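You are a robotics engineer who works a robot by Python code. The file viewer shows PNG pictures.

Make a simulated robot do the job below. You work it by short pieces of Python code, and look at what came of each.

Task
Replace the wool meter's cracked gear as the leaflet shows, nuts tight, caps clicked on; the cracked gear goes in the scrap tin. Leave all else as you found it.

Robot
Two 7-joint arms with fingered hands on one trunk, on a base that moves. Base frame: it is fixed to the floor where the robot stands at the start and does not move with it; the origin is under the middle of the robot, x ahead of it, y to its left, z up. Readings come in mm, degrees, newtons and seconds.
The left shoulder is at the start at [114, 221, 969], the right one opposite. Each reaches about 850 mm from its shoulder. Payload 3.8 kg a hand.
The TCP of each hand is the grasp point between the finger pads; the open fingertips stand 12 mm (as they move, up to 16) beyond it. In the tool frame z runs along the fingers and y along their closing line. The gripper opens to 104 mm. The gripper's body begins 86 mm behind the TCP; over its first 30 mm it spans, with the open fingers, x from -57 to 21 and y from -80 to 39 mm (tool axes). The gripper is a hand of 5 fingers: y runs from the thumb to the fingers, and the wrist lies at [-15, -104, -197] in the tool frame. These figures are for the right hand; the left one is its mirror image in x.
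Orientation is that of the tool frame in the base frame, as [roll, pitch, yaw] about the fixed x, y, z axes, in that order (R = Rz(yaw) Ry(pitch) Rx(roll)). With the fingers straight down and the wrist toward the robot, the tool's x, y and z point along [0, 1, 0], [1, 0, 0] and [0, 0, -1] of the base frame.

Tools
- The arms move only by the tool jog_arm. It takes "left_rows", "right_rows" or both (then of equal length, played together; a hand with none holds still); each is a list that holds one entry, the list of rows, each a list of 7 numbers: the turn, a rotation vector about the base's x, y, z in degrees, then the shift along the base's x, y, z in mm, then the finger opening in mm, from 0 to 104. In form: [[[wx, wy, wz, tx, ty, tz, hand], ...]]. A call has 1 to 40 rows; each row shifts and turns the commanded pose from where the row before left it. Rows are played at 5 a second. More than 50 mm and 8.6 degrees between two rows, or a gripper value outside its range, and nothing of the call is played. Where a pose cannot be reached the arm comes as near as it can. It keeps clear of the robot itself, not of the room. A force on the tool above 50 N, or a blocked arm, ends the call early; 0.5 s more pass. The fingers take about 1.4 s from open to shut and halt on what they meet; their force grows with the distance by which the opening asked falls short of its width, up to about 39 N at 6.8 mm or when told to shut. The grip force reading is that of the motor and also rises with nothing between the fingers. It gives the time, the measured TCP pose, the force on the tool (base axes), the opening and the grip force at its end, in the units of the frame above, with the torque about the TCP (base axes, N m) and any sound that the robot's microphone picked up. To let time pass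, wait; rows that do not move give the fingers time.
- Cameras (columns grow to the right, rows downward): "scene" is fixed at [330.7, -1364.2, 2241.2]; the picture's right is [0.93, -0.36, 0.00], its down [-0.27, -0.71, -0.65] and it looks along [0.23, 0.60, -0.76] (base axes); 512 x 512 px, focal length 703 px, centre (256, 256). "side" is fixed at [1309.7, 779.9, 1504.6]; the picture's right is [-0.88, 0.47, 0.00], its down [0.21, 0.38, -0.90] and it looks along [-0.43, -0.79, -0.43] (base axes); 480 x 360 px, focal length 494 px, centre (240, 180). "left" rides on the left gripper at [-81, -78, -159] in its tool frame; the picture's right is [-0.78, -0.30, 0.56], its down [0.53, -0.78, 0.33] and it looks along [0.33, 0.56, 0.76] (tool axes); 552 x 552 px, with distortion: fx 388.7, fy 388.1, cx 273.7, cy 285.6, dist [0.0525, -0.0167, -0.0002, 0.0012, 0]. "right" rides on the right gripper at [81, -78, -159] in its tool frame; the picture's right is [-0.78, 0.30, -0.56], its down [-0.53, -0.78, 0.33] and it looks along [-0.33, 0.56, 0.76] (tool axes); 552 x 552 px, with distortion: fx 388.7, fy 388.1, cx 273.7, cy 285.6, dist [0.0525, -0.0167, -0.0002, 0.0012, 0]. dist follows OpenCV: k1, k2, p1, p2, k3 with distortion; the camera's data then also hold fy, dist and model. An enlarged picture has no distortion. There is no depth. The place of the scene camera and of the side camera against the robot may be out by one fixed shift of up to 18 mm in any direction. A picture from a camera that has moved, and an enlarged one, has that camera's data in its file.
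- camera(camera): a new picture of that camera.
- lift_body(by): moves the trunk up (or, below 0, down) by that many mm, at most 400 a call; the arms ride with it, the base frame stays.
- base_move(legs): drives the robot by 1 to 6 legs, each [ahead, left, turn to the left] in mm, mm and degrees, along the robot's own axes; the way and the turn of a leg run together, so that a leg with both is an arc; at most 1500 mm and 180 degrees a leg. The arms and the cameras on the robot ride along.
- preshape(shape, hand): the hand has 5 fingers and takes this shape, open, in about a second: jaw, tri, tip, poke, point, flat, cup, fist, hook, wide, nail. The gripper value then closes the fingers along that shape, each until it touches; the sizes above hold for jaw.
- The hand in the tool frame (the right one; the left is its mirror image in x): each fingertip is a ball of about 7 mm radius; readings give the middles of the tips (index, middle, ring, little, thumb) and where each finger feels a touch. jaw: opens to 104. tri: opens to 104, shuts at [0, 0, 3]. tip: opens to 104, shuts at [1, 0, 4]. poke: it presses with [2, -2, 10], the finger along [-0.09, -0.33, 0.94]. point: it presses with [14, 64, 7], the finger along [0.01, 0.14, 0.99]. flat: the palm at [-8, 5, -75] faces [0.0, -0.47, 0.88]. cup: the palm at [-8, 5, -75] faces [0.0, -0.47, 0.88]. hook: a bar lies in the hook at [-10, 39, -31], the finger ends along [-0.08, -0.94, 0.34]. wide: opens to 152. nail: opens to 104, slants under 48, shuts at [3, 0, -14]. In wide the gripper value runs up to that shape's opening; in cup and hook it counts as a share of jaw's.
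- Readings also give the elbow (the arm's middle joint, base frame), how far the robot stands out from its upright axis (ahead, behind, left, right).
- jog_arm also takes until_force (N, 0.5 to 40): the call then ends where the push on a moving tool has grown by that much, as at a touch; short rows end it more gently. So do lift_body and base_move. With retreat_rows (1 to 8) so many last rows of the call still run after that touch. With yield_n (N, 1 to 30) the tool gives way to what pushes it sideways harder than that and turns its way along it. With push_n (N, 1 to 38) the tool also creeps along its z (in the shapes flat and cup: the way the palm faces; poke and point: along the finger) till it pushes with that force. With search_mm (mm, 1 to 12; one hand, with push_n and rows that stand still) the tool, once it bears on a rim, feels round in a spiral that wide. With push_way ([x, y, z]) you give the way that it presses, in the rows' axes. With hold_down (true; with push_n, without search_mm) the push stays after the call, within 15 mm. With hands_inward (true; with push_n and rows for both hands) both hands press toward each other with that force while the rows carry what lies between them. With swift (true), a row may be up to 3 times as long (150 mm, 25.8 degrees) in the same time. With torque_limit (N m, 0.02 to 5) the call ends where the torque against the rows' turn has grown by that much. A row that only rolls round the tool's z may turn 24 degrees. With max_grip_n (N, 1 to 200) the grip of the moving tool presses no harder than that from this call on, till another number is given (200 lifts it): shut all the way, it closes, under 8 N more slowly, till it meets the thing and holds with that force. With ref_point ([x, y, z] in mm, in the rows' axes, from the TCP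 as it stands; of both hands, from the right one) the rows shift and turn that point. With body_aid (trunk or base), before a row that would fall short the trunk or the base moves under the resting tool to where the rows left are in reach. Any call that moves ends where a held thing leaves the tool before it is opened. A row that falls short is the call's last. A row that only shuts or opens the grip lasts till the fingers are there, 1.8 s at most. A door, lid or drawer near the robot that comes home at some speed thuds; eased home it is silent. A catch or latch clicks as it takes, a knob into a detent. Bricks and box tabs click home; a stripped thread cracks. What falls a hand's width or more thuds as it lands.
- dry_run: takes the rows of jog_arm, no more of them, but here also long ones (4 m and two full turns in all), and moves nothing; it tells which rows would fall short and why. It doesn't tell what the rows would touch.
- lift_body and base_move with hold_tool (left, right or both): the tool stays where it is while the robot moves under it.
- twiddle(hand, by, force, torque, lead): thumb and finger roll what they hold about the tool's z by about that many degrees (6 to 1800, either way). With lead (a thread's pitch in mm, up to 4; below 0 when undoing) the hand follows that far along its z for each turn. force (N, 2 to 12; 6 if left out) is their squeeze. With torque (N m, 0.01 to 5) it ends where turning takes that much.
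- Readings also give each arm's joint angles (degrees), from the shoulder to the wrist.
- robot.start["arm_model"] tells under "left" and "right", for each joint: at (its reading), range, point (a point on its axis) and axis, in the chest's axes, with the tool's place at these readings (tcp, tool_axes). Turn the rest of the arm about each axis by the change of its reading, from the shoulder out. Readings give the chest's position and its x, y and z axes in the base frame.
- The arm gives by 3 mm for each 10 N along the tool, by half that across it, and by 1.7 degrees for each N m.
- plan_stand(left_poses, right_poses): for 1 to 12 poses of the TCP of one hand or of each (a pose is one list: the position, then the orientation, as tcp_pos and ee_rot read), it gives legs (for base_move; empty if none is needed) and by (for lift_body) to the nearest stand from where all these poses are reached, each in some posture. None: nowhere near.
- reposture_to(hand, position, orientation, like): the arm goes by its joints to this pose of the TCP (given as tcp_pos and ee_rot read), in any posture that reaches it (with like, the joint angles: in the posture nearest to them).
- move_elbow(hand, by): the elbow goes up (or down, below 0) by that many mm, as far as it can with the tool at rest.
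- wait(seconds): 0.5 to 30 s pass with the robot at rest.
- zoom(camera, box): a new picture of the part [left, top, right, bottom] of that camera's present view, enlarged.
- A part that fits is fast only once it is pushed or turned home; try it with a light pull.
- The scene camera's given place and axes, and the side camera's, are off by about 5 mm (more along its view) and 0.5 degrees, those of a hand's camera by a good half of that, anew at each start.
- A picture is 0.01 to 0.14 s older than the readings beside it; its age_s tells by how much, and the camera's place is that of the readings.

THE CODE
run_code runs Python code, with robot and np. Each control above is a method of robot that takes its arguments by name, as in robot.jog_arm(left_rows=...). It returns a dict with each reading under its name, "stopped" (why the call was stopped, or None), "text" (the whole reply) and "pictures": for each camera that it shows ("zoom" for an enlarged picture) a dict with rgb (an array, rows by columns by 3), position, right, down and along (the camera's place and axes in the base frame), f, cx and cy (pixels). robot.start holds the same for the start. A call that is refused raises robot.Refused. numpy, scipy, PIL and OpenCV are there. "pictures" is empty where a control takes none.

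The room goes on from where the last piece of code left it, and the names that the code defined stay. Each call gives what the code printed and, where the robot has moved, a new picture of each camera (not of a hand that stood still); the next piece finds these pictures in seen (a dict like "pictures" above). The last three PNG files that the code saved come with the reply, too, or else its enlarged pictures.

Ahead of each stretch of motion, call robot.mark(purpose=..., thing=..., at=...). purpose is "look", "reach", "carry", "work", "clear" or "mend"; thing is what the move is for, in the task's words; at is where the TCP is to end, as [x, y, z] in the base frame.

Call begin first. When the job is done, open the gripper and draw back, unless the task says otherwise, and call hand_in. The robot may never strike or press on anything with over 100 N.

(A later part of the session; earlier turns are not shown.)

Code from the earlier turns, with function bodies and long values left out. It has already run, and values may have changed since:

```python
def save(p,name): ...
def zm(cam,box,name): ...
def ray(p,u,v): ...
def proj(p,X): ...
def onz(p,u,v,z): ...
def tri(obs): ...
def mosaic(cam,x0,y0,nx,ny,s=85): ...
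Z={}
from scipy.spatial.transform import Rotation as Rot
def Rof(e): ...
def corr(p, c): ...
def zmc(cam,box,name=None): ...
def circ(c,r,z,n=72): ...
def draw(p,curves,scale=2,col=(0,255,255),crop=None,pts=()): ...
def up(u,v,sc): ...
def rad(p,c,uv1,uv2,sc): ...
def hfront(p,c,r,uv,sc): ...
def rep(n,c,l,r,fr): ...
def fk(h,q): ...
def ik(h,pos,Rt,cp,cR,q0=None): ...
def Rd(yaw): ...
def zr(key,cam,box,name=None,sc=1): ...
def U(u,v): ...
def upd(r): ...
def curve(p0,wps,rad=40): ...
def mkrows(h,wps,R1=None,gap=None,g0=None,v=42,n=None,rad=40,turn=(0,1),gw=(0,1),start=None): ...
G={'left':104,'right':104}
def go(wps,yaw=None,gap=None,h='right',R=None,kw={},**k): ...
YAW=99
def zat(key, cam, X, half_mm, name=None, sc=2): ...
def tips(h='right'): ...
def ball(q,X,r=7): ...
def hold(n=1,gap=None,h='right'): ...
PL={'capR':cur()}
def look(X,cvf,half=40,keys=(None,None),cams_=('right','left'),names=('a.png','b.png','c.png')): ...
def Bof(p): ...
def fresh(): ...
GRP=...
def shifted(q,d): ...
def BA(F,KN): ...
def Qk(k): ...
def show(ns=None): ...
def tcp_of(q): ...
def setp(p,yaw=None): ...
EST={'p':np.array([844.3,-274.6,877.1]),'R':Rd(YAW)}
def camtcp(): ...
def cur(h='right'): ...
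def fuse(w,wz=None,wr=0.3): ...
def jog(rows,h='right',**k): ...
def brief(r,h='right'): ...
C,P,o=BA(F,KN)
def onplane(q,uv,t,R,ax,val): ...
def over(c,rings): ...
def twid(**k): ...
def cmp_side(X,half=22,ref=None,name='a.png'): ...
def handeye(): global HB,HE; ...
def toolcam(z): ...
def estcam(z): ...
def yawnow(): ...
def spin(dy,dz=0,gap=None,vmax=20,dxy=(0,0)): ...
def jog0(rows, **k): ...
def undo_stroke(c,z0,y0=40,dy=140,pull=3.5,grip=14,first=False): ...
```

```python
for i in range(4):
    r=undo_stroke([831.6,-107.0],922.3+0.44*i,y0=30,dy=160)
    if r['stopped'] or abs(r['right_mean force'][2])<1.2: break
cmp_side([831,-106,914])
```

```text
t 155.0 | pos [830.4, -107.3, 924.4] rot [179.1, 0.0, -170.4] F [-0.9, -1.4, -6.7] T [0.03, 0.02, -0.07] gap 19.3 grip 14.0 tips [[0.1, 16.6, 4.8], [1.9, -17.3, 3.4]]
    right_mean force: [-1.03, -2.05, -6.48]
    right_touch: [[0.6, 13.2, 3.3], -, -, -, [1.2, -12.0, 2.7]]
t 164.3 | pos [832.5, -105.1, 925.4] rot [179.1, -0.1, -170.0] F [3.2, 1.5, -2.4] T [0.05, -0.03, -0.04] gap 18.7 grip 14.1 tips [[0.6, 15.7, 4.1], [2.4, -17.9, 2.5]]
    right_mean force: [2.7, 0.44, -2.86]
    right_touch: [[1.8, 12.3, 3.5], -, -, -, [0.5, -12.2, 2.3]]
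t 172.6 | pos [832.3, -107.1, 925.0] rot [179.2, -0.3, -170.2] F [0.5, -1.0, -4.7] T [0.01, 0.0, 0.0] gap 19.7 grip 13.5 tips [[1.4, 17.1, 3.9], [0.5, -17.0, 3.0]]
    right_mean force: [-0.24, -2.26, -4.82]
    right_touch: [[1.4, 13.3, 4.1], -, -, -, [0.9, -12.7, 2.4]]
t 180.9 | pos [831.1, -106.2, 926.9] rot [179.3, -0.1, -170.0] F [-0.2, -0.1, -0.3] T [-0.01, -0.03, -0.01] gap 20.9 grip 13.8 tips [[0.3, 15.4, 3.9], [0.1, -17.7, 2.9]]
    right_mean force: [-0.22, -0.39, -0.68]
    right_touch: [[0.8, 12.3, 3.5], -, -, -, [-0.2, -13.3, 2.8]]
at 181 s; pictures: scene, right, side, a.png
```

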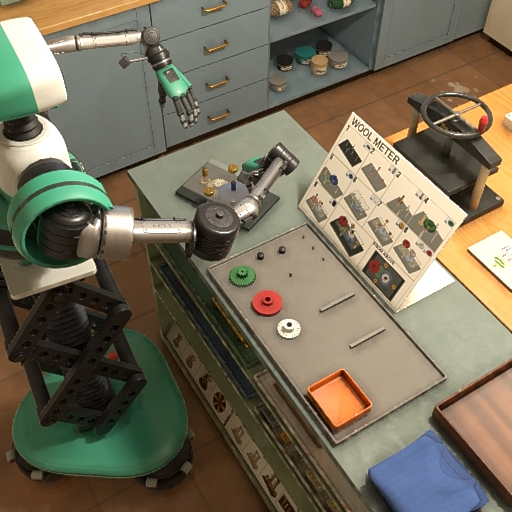

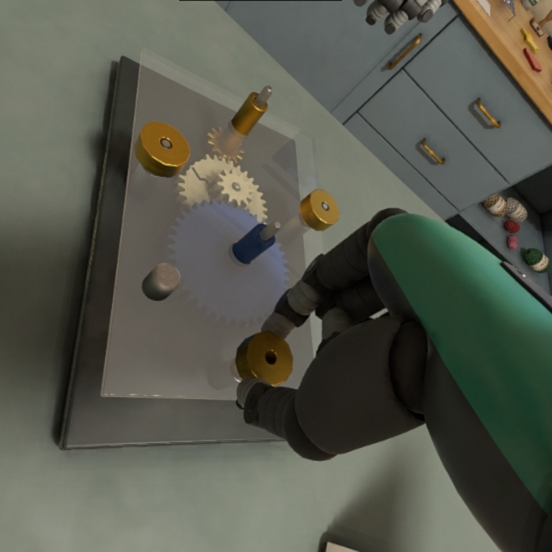

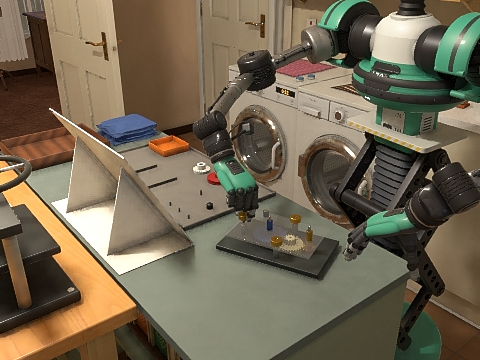

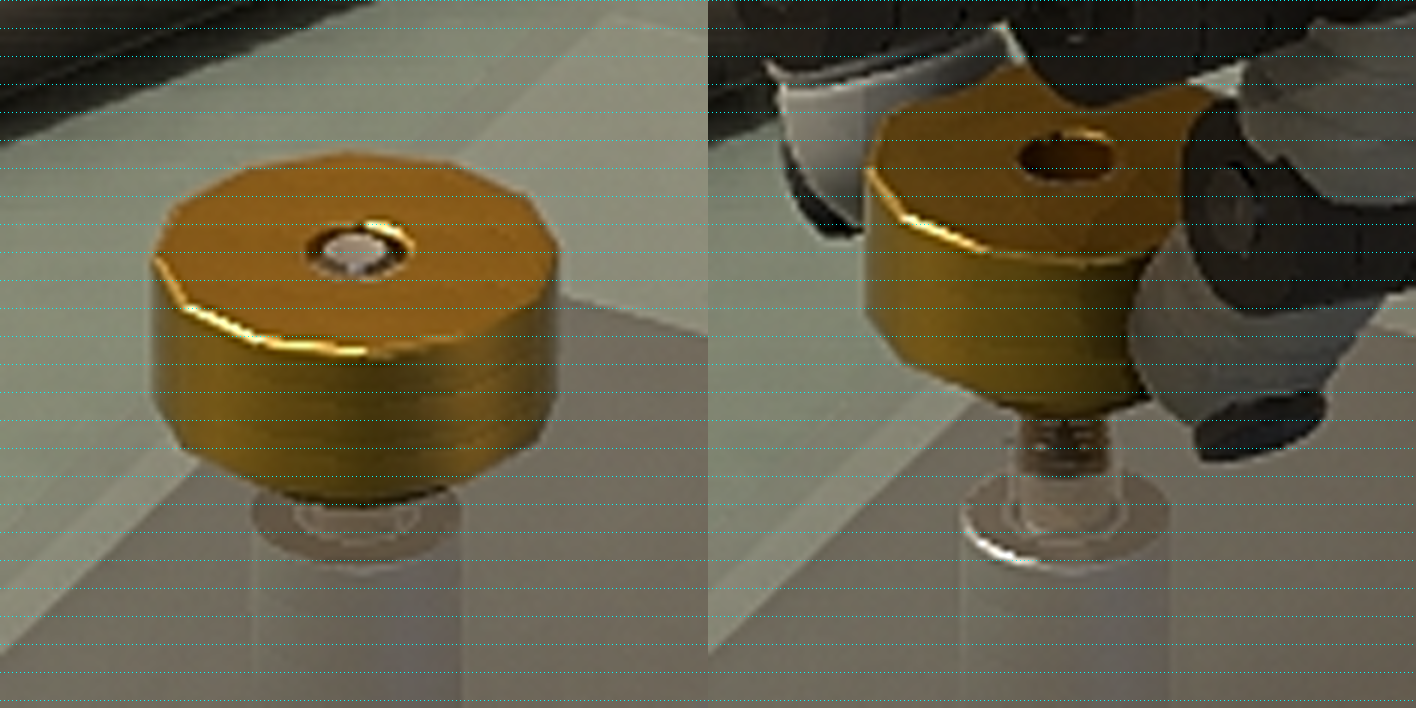

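```python
robot.mark(purpose='carry',thing='first nut',at=[914.5,-250.3,880])
r=jog([[0,0,0,0,0,z,0] for z in (2,4,5,5)],until_force=6)
p0,_=cur()
if not r['stopped']:
    r=go([[p0[0],p0[1],960],[914.5,-250.3,935],[914.5,-250.3,897]],YAW,rad=25,turn=(0,0.9))
    qq=look([914,-250,885],over(P['peg1'],[(2.5,877),(13.3,898)]),35,cams_=('right','left','side'))
```

```text
t 182.2 | pos [831.1, -106.2, 944.4] rot [179.3, 0.0, -170.1] F [-0.7, 0.7, -1.2] T [-0.03, -0.05, -0.01] gap 20.9 grip 14.6 tips [[0.4, 17.4, 3.9], [0.1, -17.7, 2.9]]
    right_touch: [[0.5, 12.6, 4.3], -, -, -, [1.0, -12.6, 2.5]]
   est [ 831.22 -106.89  943.32] meas [ 830.1  -106.57  943.94] rot [ 179.42   -0.07 -170.03]
t 185.8 | pos [913.9, -250.0, 896.2] rot [179.9, -0.2, 98.8] F [-0.8, 0.5, -0.5] T [-0.02, 0.0, 0.0] gap 21.6 grip 14.3 tips [[0.4, 17.4, 3.9], [0.2, -18.0, 2.3]]
    right_touch: [[1.1, 12.9, 3.3], -, -, -, [0.6, -13.3, 3.7]]
   est [ 914.36 -250.01  896.75] meas [ 913.94 -249.13  895.99] rot [179.97  -0.06  98.94]
at 186 s; pictures: scene, right, side, a.png, b.png, c.png
```

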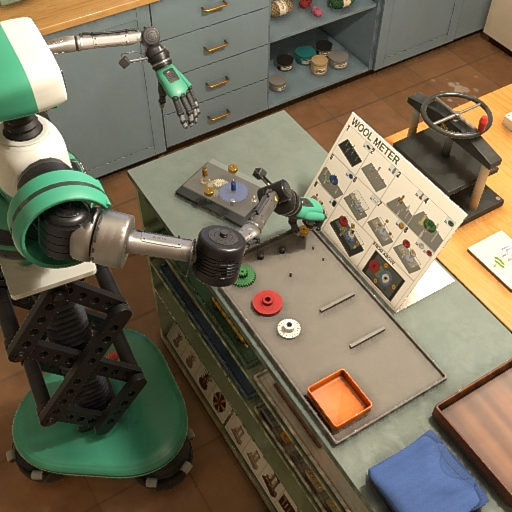

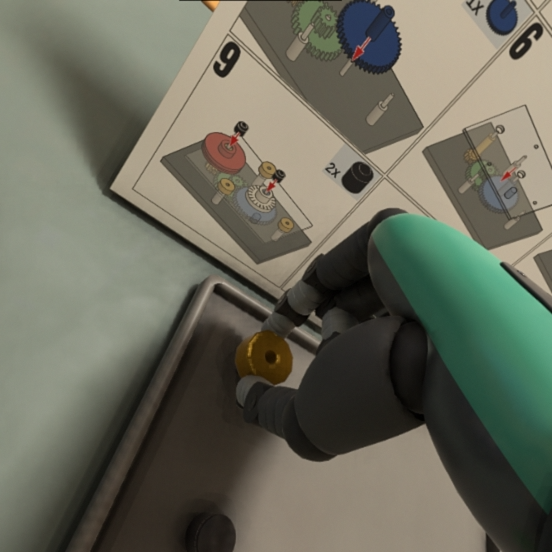

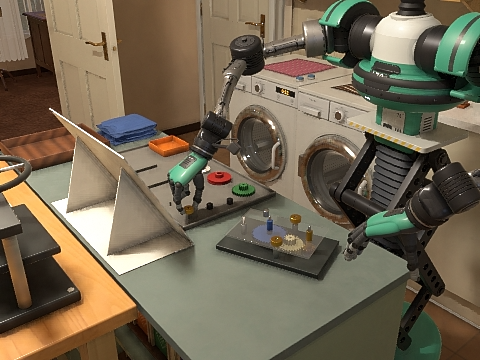

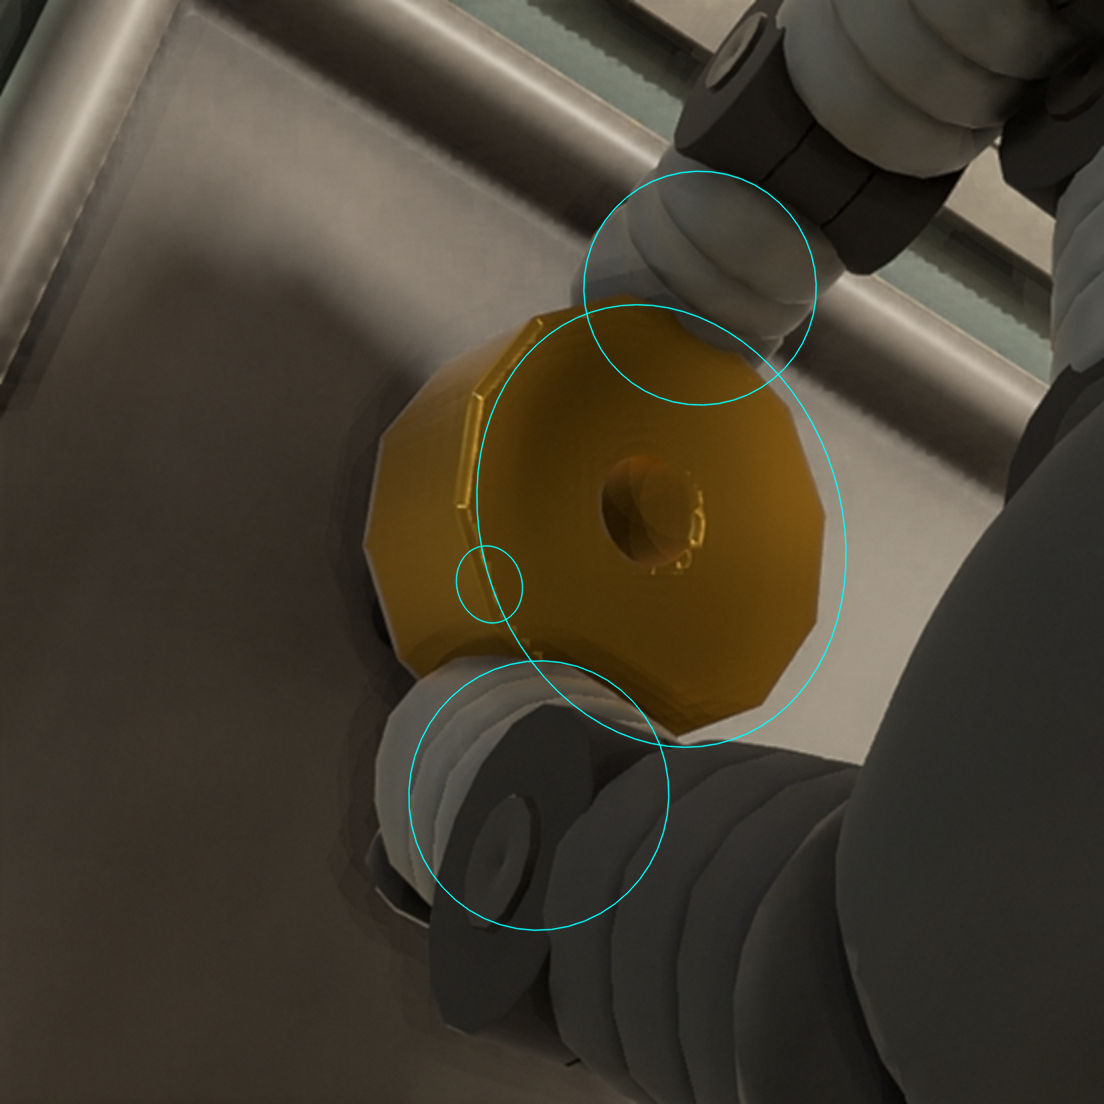

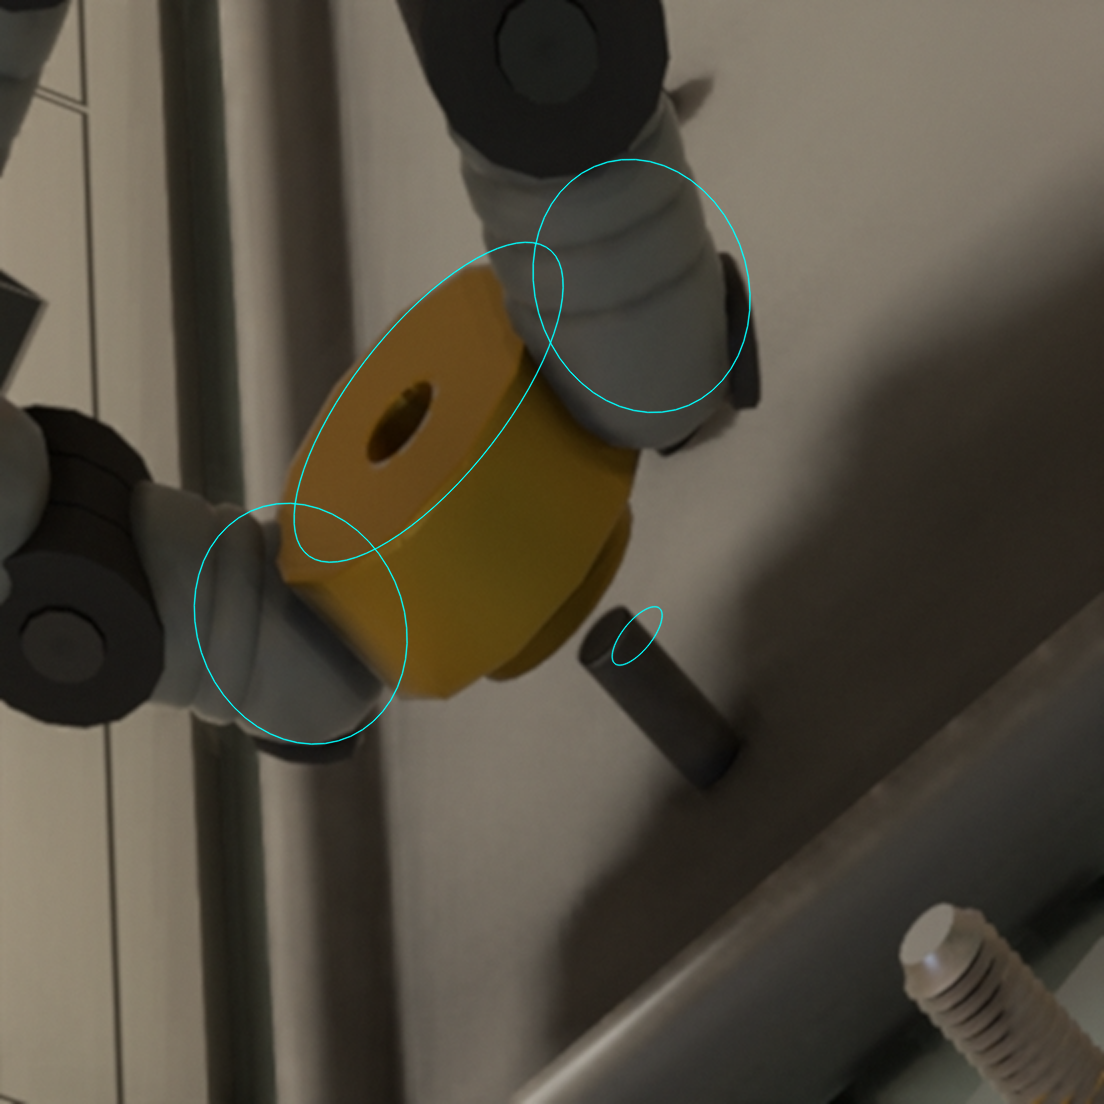

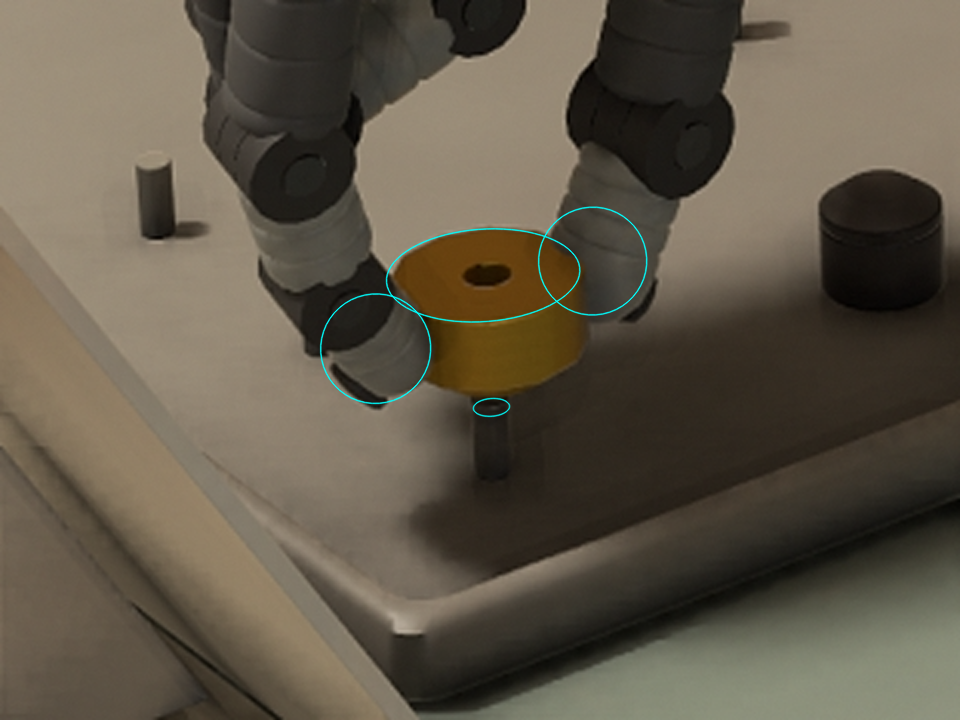

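```python
def anchor(q,X,uv):
    # shift the camera so that the known point X lies on its seen pixel
    d=ray(q,*uv);w=np.array(X)-q['position'];q=dict(q);q['position']=q['position']+(w-d*(w@d));return q
def rel(X,obs):
    o=[(anchor(q,X,U(*a)) if a is not None else q,*U(*b)) for q,a,b in obs];Y,res=tri(o);print('held - target',Y-X,'res',np.round(res,2));return Y-X
d=rel(P['peg1'],[(qq[1],(605,635),(400,422)),(qq[2],(491,405),(487,275))])
print('in tool',onz(toolcam(Z['tright']),*U(646,512),-1.0))
```

```text
held - target [-0.13  1.25 20.69] res [0.44 0.44]
in tool [-0.26 -0.14 -1.  ]
at 186 s; pictures: none, as the robot has not moved
```

```python
r=jog([[0,0,0,0.1,-1.0,-2,0]]+[[0,0,0,0,0,-2.0,0]]*6+[[0,0,0,0,0,-1.2,0]]*5,until_force=3)
qq=look([914,-250,875],over(P['peg1'],[(2.5,877),(13.3,881)]),35,cams_=('right','side'))
```

```text
t 188.9 | pos [914.4, -249.1, 879.4] rot [179.9, -0.3, 98.8] F [-0.5, -0.7, 1.2] T [-0.01, -0.01, 0.0] gap 21.0 grip 13.9 tips [[-0.3, 15.1, 4.5], [0.8, -17.5, 3.5]]
    right_touch: [[0.6, 12.3, 4.9], -, -, -, [-0.3, -12.6, 2.2]]
    stopped in row 12 (right hand): the force on the tool changed by as much as was asked; the commanded pose now lies on the row's line, as far along as the tool got
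   est [ 914.48 -248.34  879.37] meas [ 914.48 -248.34  879.37] rot [179.95  -0.13  98.9 ]
at 189 s; pictures: scene, right, side, a.png, b.png
```

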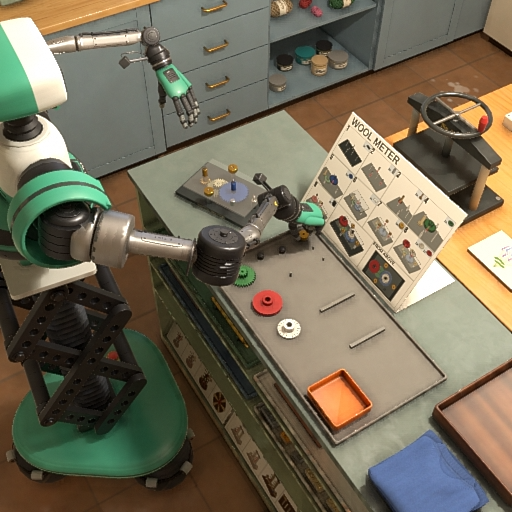

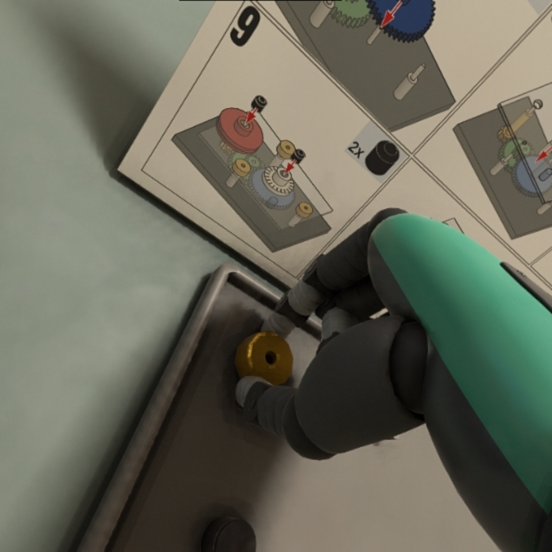

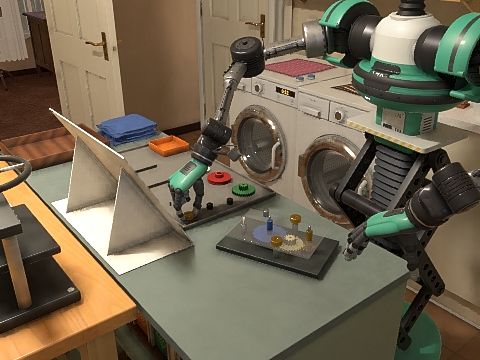

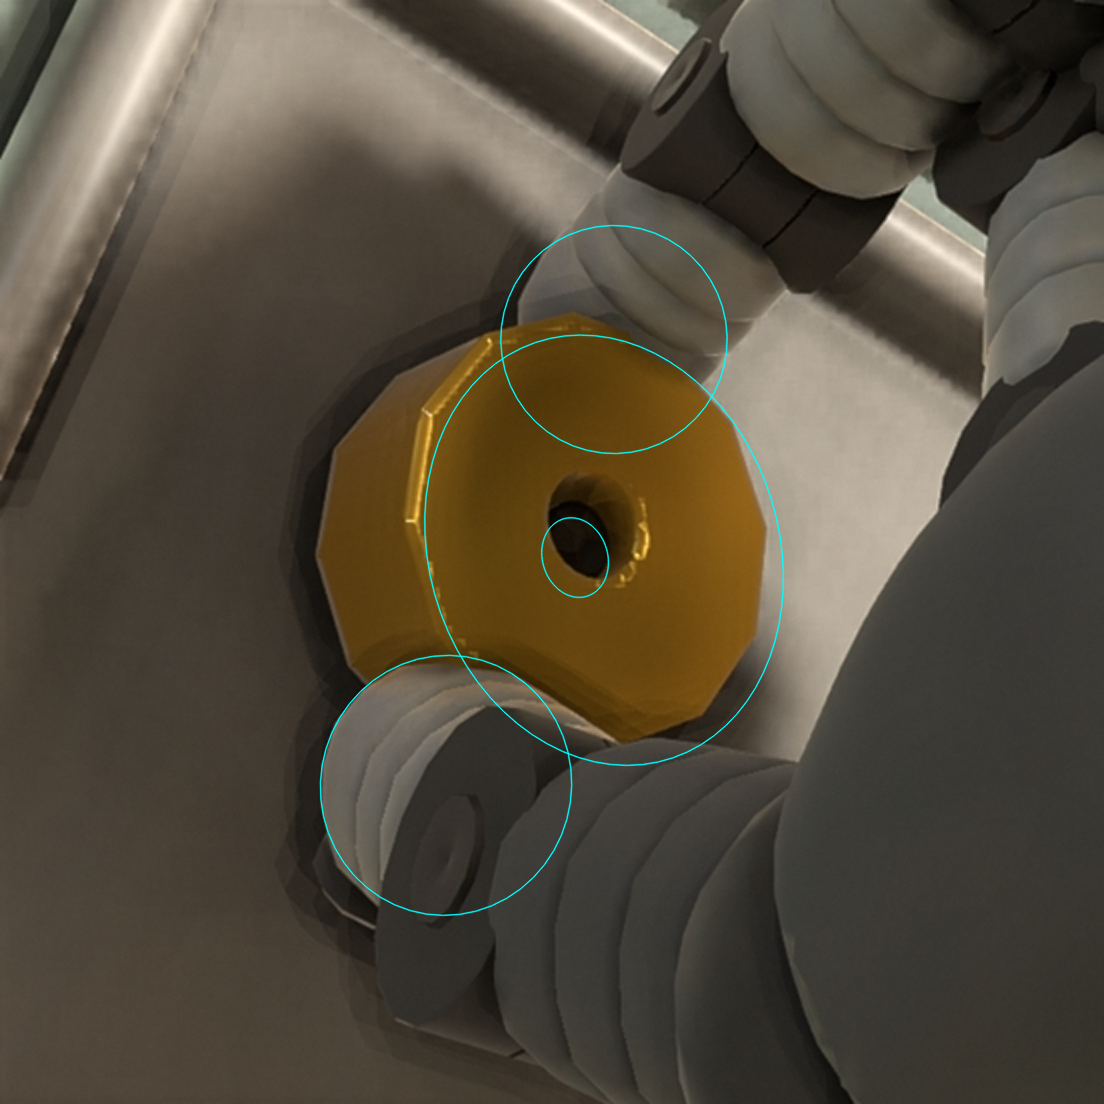

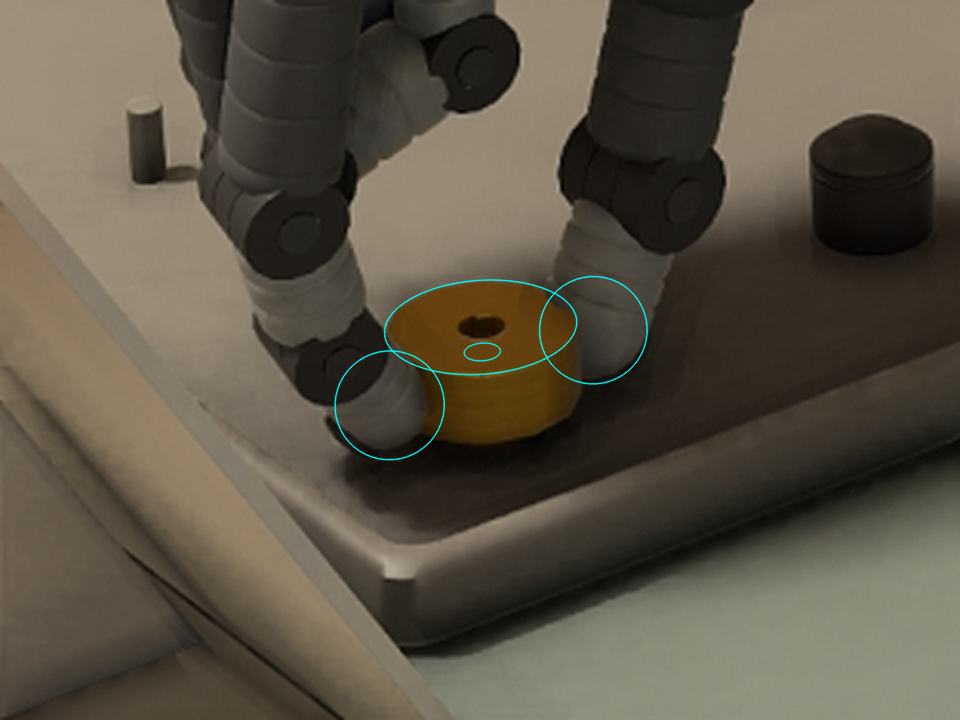

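```python
EST['p'][:2]=[914.1,-250.0];PL['nutC']=cur()
def drange(c,ys,z=921):
    p,_=cur();y=yawnow()
    for y0,y1 in ys:
        rows=[[0,0,y0-y,c[0]-p[0],c[1]-p[1],z-p[2],35]]+[[0,0,(y1-y0)/6,0,0,0,35]]*6
        d=robot.dry_run(right_rows=[rows]);print(np.round(c[:2]),y0,y1,[l[:260] for l in d['text'].split('\n') if 'fingertips' not in l])
drange(P['nutB'],[(20,200),(30,190),(45,200),(60,210)])
drange(P['nutA'],[(20,200),(30,210),(45,225),(60,230)])
```

```text
[816.  16.] 20 200 ['right hand would fall short: row 1, 2 (row 1: joint 2 at its end (1 is at the shoulder); short by 58.0 mm and 16.0 degrees; the last pose is in reach with the trunk moved by -150.0 mm; with body_aid the robot looks for a place from which the rows are in reach)']
[816.  16.] 30 190 ['right hand would fall short: row 1, 2 (row 1: joint 2 at its end (1 is at the shoulder); short by 43.0 mm and 11.0 degrees; another posture of the arm reaches the last pose; with body_aid the robot looks for a place from which the rows are in reach)']
[816.  16.] 45 200 ['right hand would fall short: row 1, 2 (row 1: joint 2 at its end (1 is at the shoulder); short by 16.0 mm and 3.0 degrees; the last pose is in reach with the trunk moved by -150.0 mm; with body_aid the robot looks for a place from which the rows are in reach)']
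[816.  16.] 60 210 ['right hand would fall short: row 7 (row 7: the arm is stretched; short by 3.0 mm and 11.0 degrees; the last pose is in reach with the trunk moved by -200.0 mm; with body_aid the robot looks for a place from which the rows are in reach)']
[724. -45.] 20 200 ['every row is in reach']
[724. -45.] 30 210 ['every row is in reach']
[724. -45.] 45 225 ['every row is in reach']
[724. -45.] 60 230 ['every row is in reach']
at 189 s; pictures: scene, side
```

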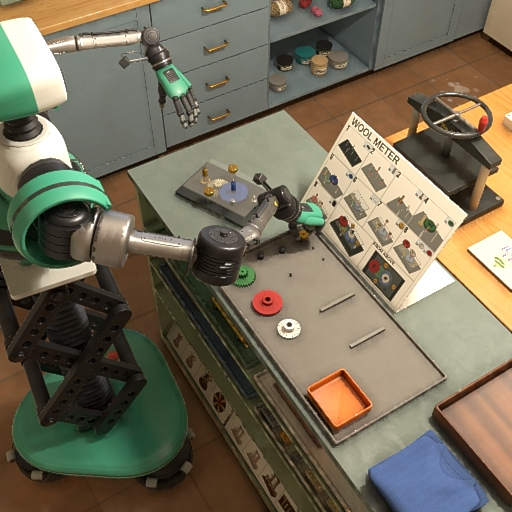

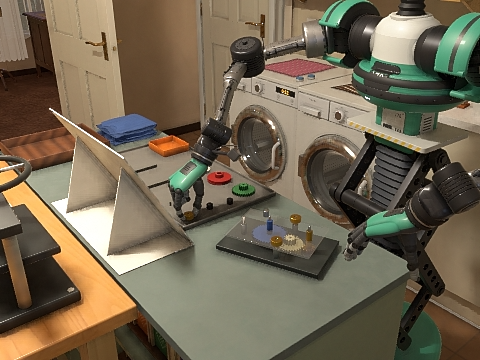

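```python
robot.mark(purpose='reach',thing='near nut',at=[724.5,-45.6,920.5])
p0,_=cur();c=P['nutA']
r=jog(hold(1,34)+mkrows('right',[[p0[0],p0[1],945],[c[0],c[1],985],[c[0],c[1],938]],Rd(30),37,g0=34,rad=35,turn=(0.15,0.95)))
qq=look([c[0],c[1],925],over(c,[(2,921.6),(13.3,921.6)]),35)
print('expected',proj(toolcam(Z['tright']),[0,0,cur()[0][2]-921.6])*2)
```

```text
t 193.2 | pos [724.8, -47.4, 936.8] rot [179.9, -0.1, 29.8] F [-0.7, -1.2, 0.4] T [0.0, -0.06, -0.02] gap 37.5 grip 0.1 tips [[-0.1, 25.0, 3.9], [-0.2, -25.9, 3.7]]
   est [724.65 -45.72 937.75] meas [725.56 -46.69 936.99] rot [179.97  -0.03  29.94]
expected [[519.82 543.89]]
at 193 s; pictures: scene, right, side, a.png, b.png
```

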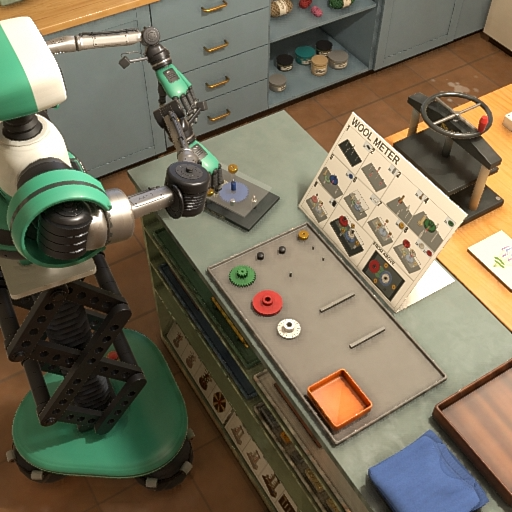

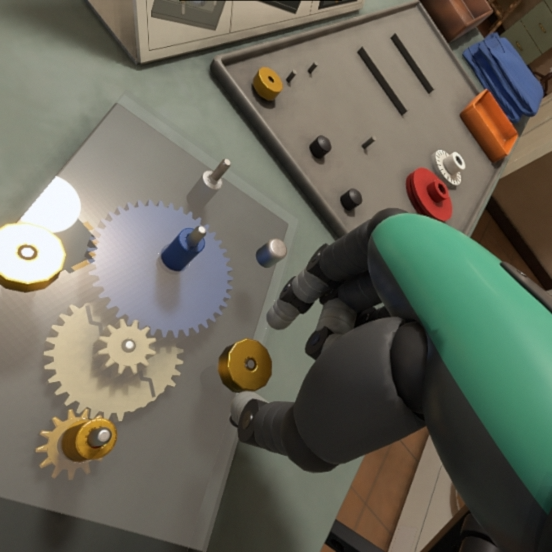

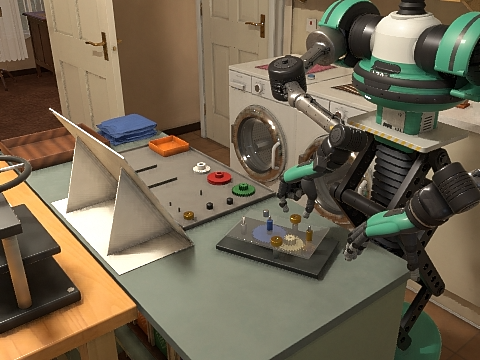

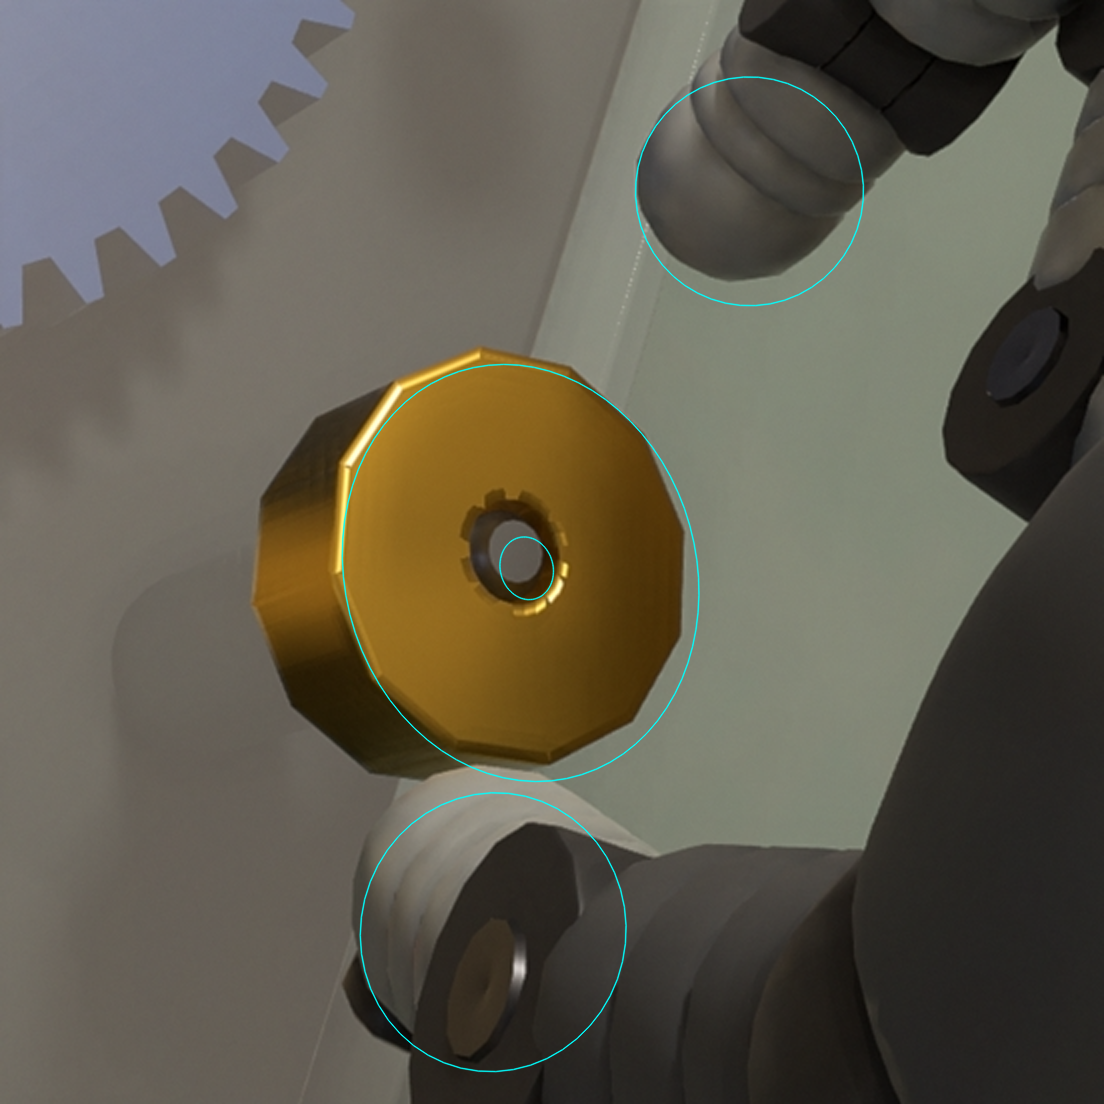

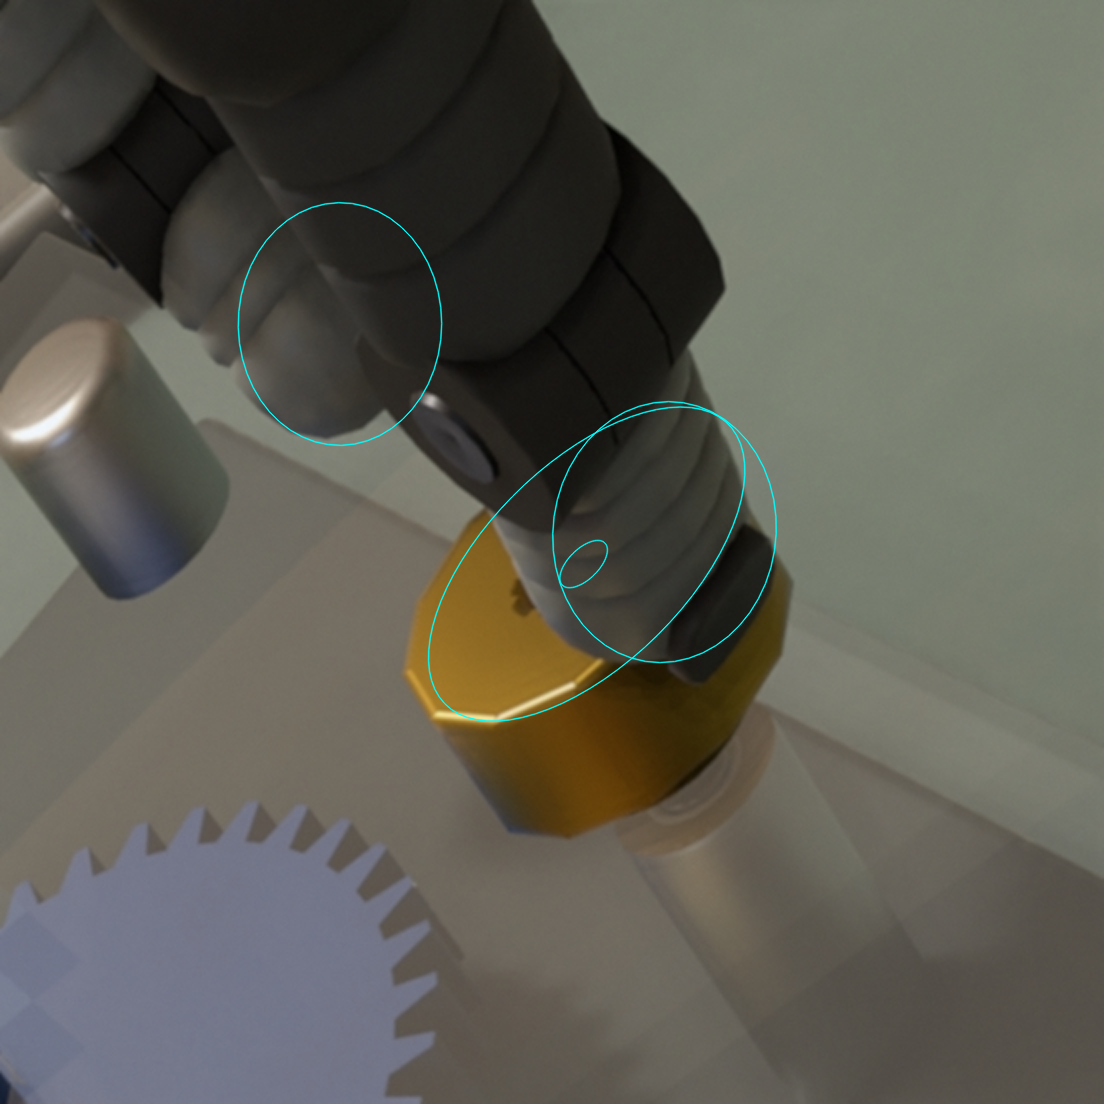

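```python
zr('r13','right',[0,130,370,500],'c.png',2);GRP['r13']='g7'
cA=cur()[0][:2].copy()
robot.mark(purpose='work',thing='near nut',at=[float(cA[0]),float(cA[1]),927])
r=jog0(mkrows('right',[[cA[0],cA[1],920.0]],Rd(30),34,v=9)+hold(1,0)+spin(180,0.5,0,13)+hold(1,0),max_grip_n=14)
def undo_stroke(c,z0,y0,dy,pull=0.5,grip=14,test=False):
    p,_=cur()
    rows=hold(1,35)+spin(y0-yawnow(),z0-p[2],35,22,dxy=(c[0]-p[0],c[1]-p[1]))+hold(1,0)+spin(dy,pull,0,15)+hold(2 if test else 0,0)
    return jog0(rows,max_grip_n=grip)
r=undo_stroke(cA,920.5,30,180)
cmp_side([724,-45,914])
```

```text
t 198.5 | pos [724.5, -44.9, 920.2] rot [179.8, 0.0, -149.9] F [0.0, 3.0, 0.7] T [0.01, 0.0, -0.06] gap 16.0 grip 14.7 tips [[-0.2, 14.3, 3.5], [-0.3, -15.3, 1.4]]
    right_touch: [[0.7, 12.6, 4.1], -, -, -, [0.5, -12.8, 1.9]]
t 206.4 | pos [724.7, -45.1, 920.4] rot [179.8, 0.2, -150.1] F [0.1, 2.6, 2.2] T [0.01, 0.02, -0.02] gap 17.3 grip 13.3 tips [[0.0, 16.4, 3.8], [-0.5, -17.2, 4.0]]
    right_touch: [[0.4, 12.7, 4.5], -, -, -, [-0.1, -12.4, 3.3]]
at 206 s; pictures: scene, right, side, c.png, a.png
```

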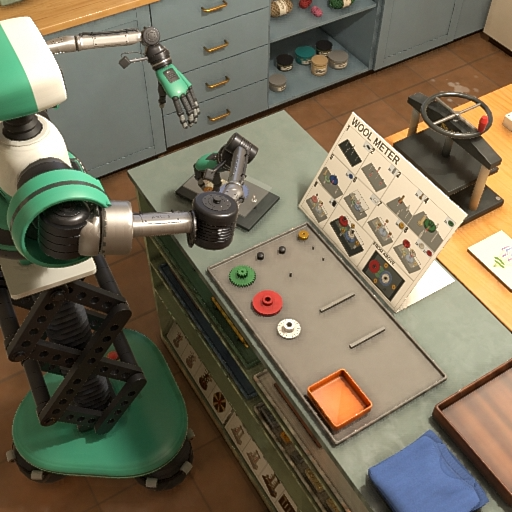

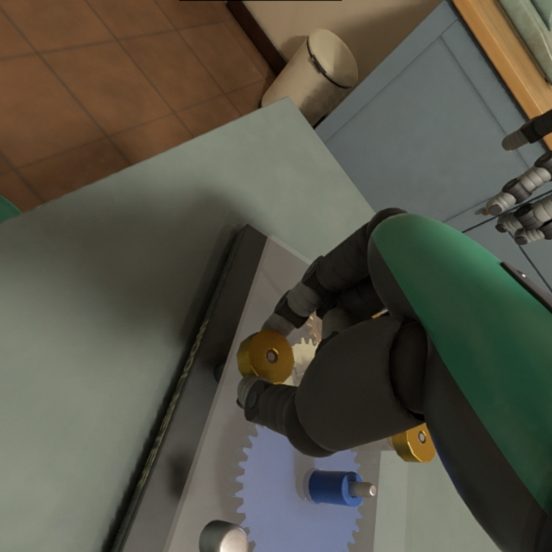

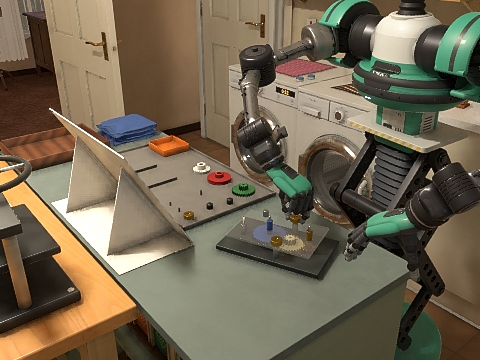

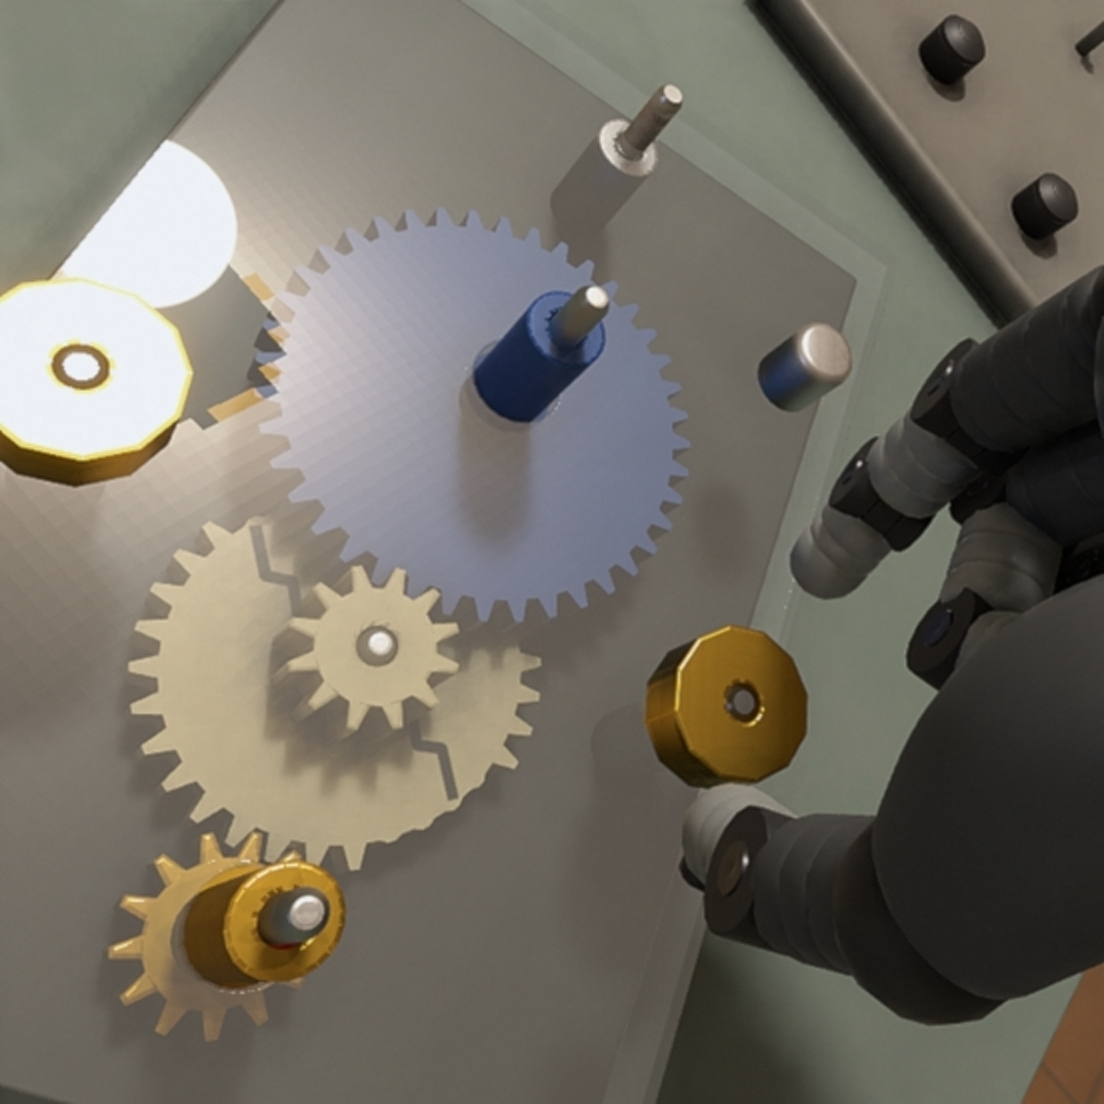

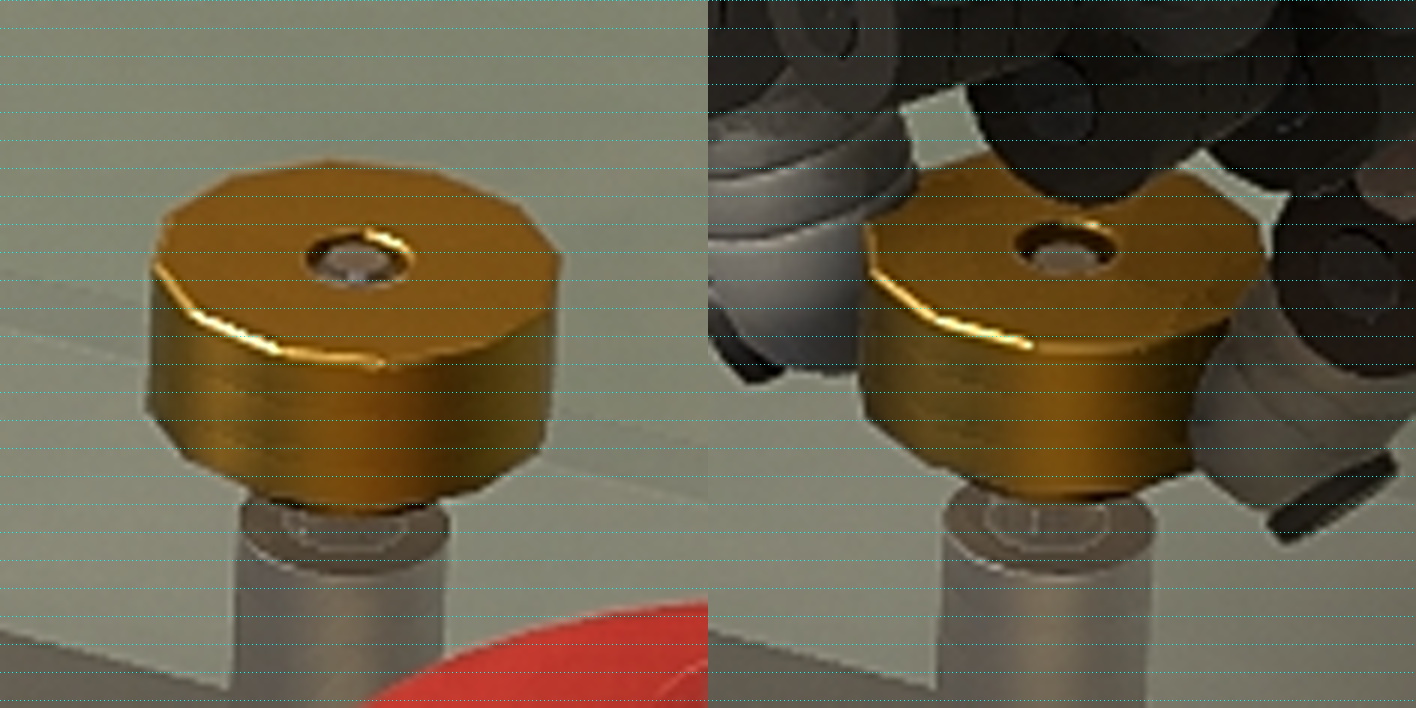

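```python
for i in range(2,7):
    r=undo_stroke(cA,920.3+0.5*i,30,180,pull=1.0)
    if r['stopped']: break
if not r['stopped']:
    for i in range(7,10):
        r=undo_stroke(cA,920.0+0.5*min(i,8),30,180,pull=4.0,test=True)
        if r['stopped'] or abs(r['right_mean force'][2])<1.2: break
cmp_side([724,-45,914])
```

```text
t 215.1 | pos [723.2, -46.1, 920.7] rot [179.9, 0.4, -150.0] F [0.3, -0.2, -0.3] T [0.03, 0.01, 0.02] gap 17.5 grip 14.0 tips [[0.4, 16.3, 3.6], [-1.9, -17.1, 2.7]]
    right_touch: [[1.4, 12.1, 3.8], -, -, -, [-0.2, -12.4, 3.1]]
t 223.0 | pos [725.6, -45.9, 920.4] rot [180.0, 0.0, -150.2] F [2.3, -0.5, -2.4] T [0.0, -0.01, 0.0] gap 20.2 grip 14.1 tips [[1.1, 16.8, 4.0], [0.7, -17.0, 3.5]]
    right_touch: [[1.4, 12.5, 3.3], -, -, -, [0.2, -12.1, 3.2]]
t 230.9 | pos [725.5, -46.1, 920.8] rot [180.0, 0.1, -149.9] F [-1.7, -1.1, -1.0] T [0.0, -0.01, -0.03] gap 18.6 grip 14.6 tips [[-0.5, 16.9, 3.7], [0.4, -16.9, 3.2]]
    right_touch: [[0.8, 13.1, 4.9], -, -, -, [0.2, -12.2, 2.6]]
t 238.8 | pos [725.7, -45.7, 921.1] rot [179.9, 0.0, -150.3] F [-0.3, -0.3, 0.0] T [0.01, 0.0, -0.01] gap 19.5 grip 14.2 tips [[-0.5, 16.9, 3.7], [0.4, -16.9, 3.2]]
    right_touch: [[-0.1, 12.9, 3.9], -, -, -, [-0.1, -12.1, 2.9]]
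t 246.7 | pos [725.6, -47.1, 923.1] rot [180.0, -0.1, -150.3] F [0.5, -0.1, -0.5] T [0.01, 0.01, -0.03] gap 19.6 grip 13.6 tips [[-0.5, 16.9, 3.7], [0.4, -16.9, 3.2]]
    right_touch: [[-0.8, 13.1, 4.3], -, -, -, [0.2, -11.6, 2.8]]
t 254.9 | pos [724.2, -45.1, 926.4] rot [179.9, 0.1, -150.2] F [0.2, 0.3, -0.5] T [-0.02, -0.02, -0.04] gap 16.9 grip 13.8 tips [[-0.5, 16.9, 3.7], [0.4, -16.9, 3.2]]
    right_mean force: [-0.34, 0.08, -0.65]
    right_touch: [[0.2, 12.8, 3.9], -, -, -, [0.0, -12.1, 2.6]]
at 255 s; pictures: scene, right, side, a.png
```

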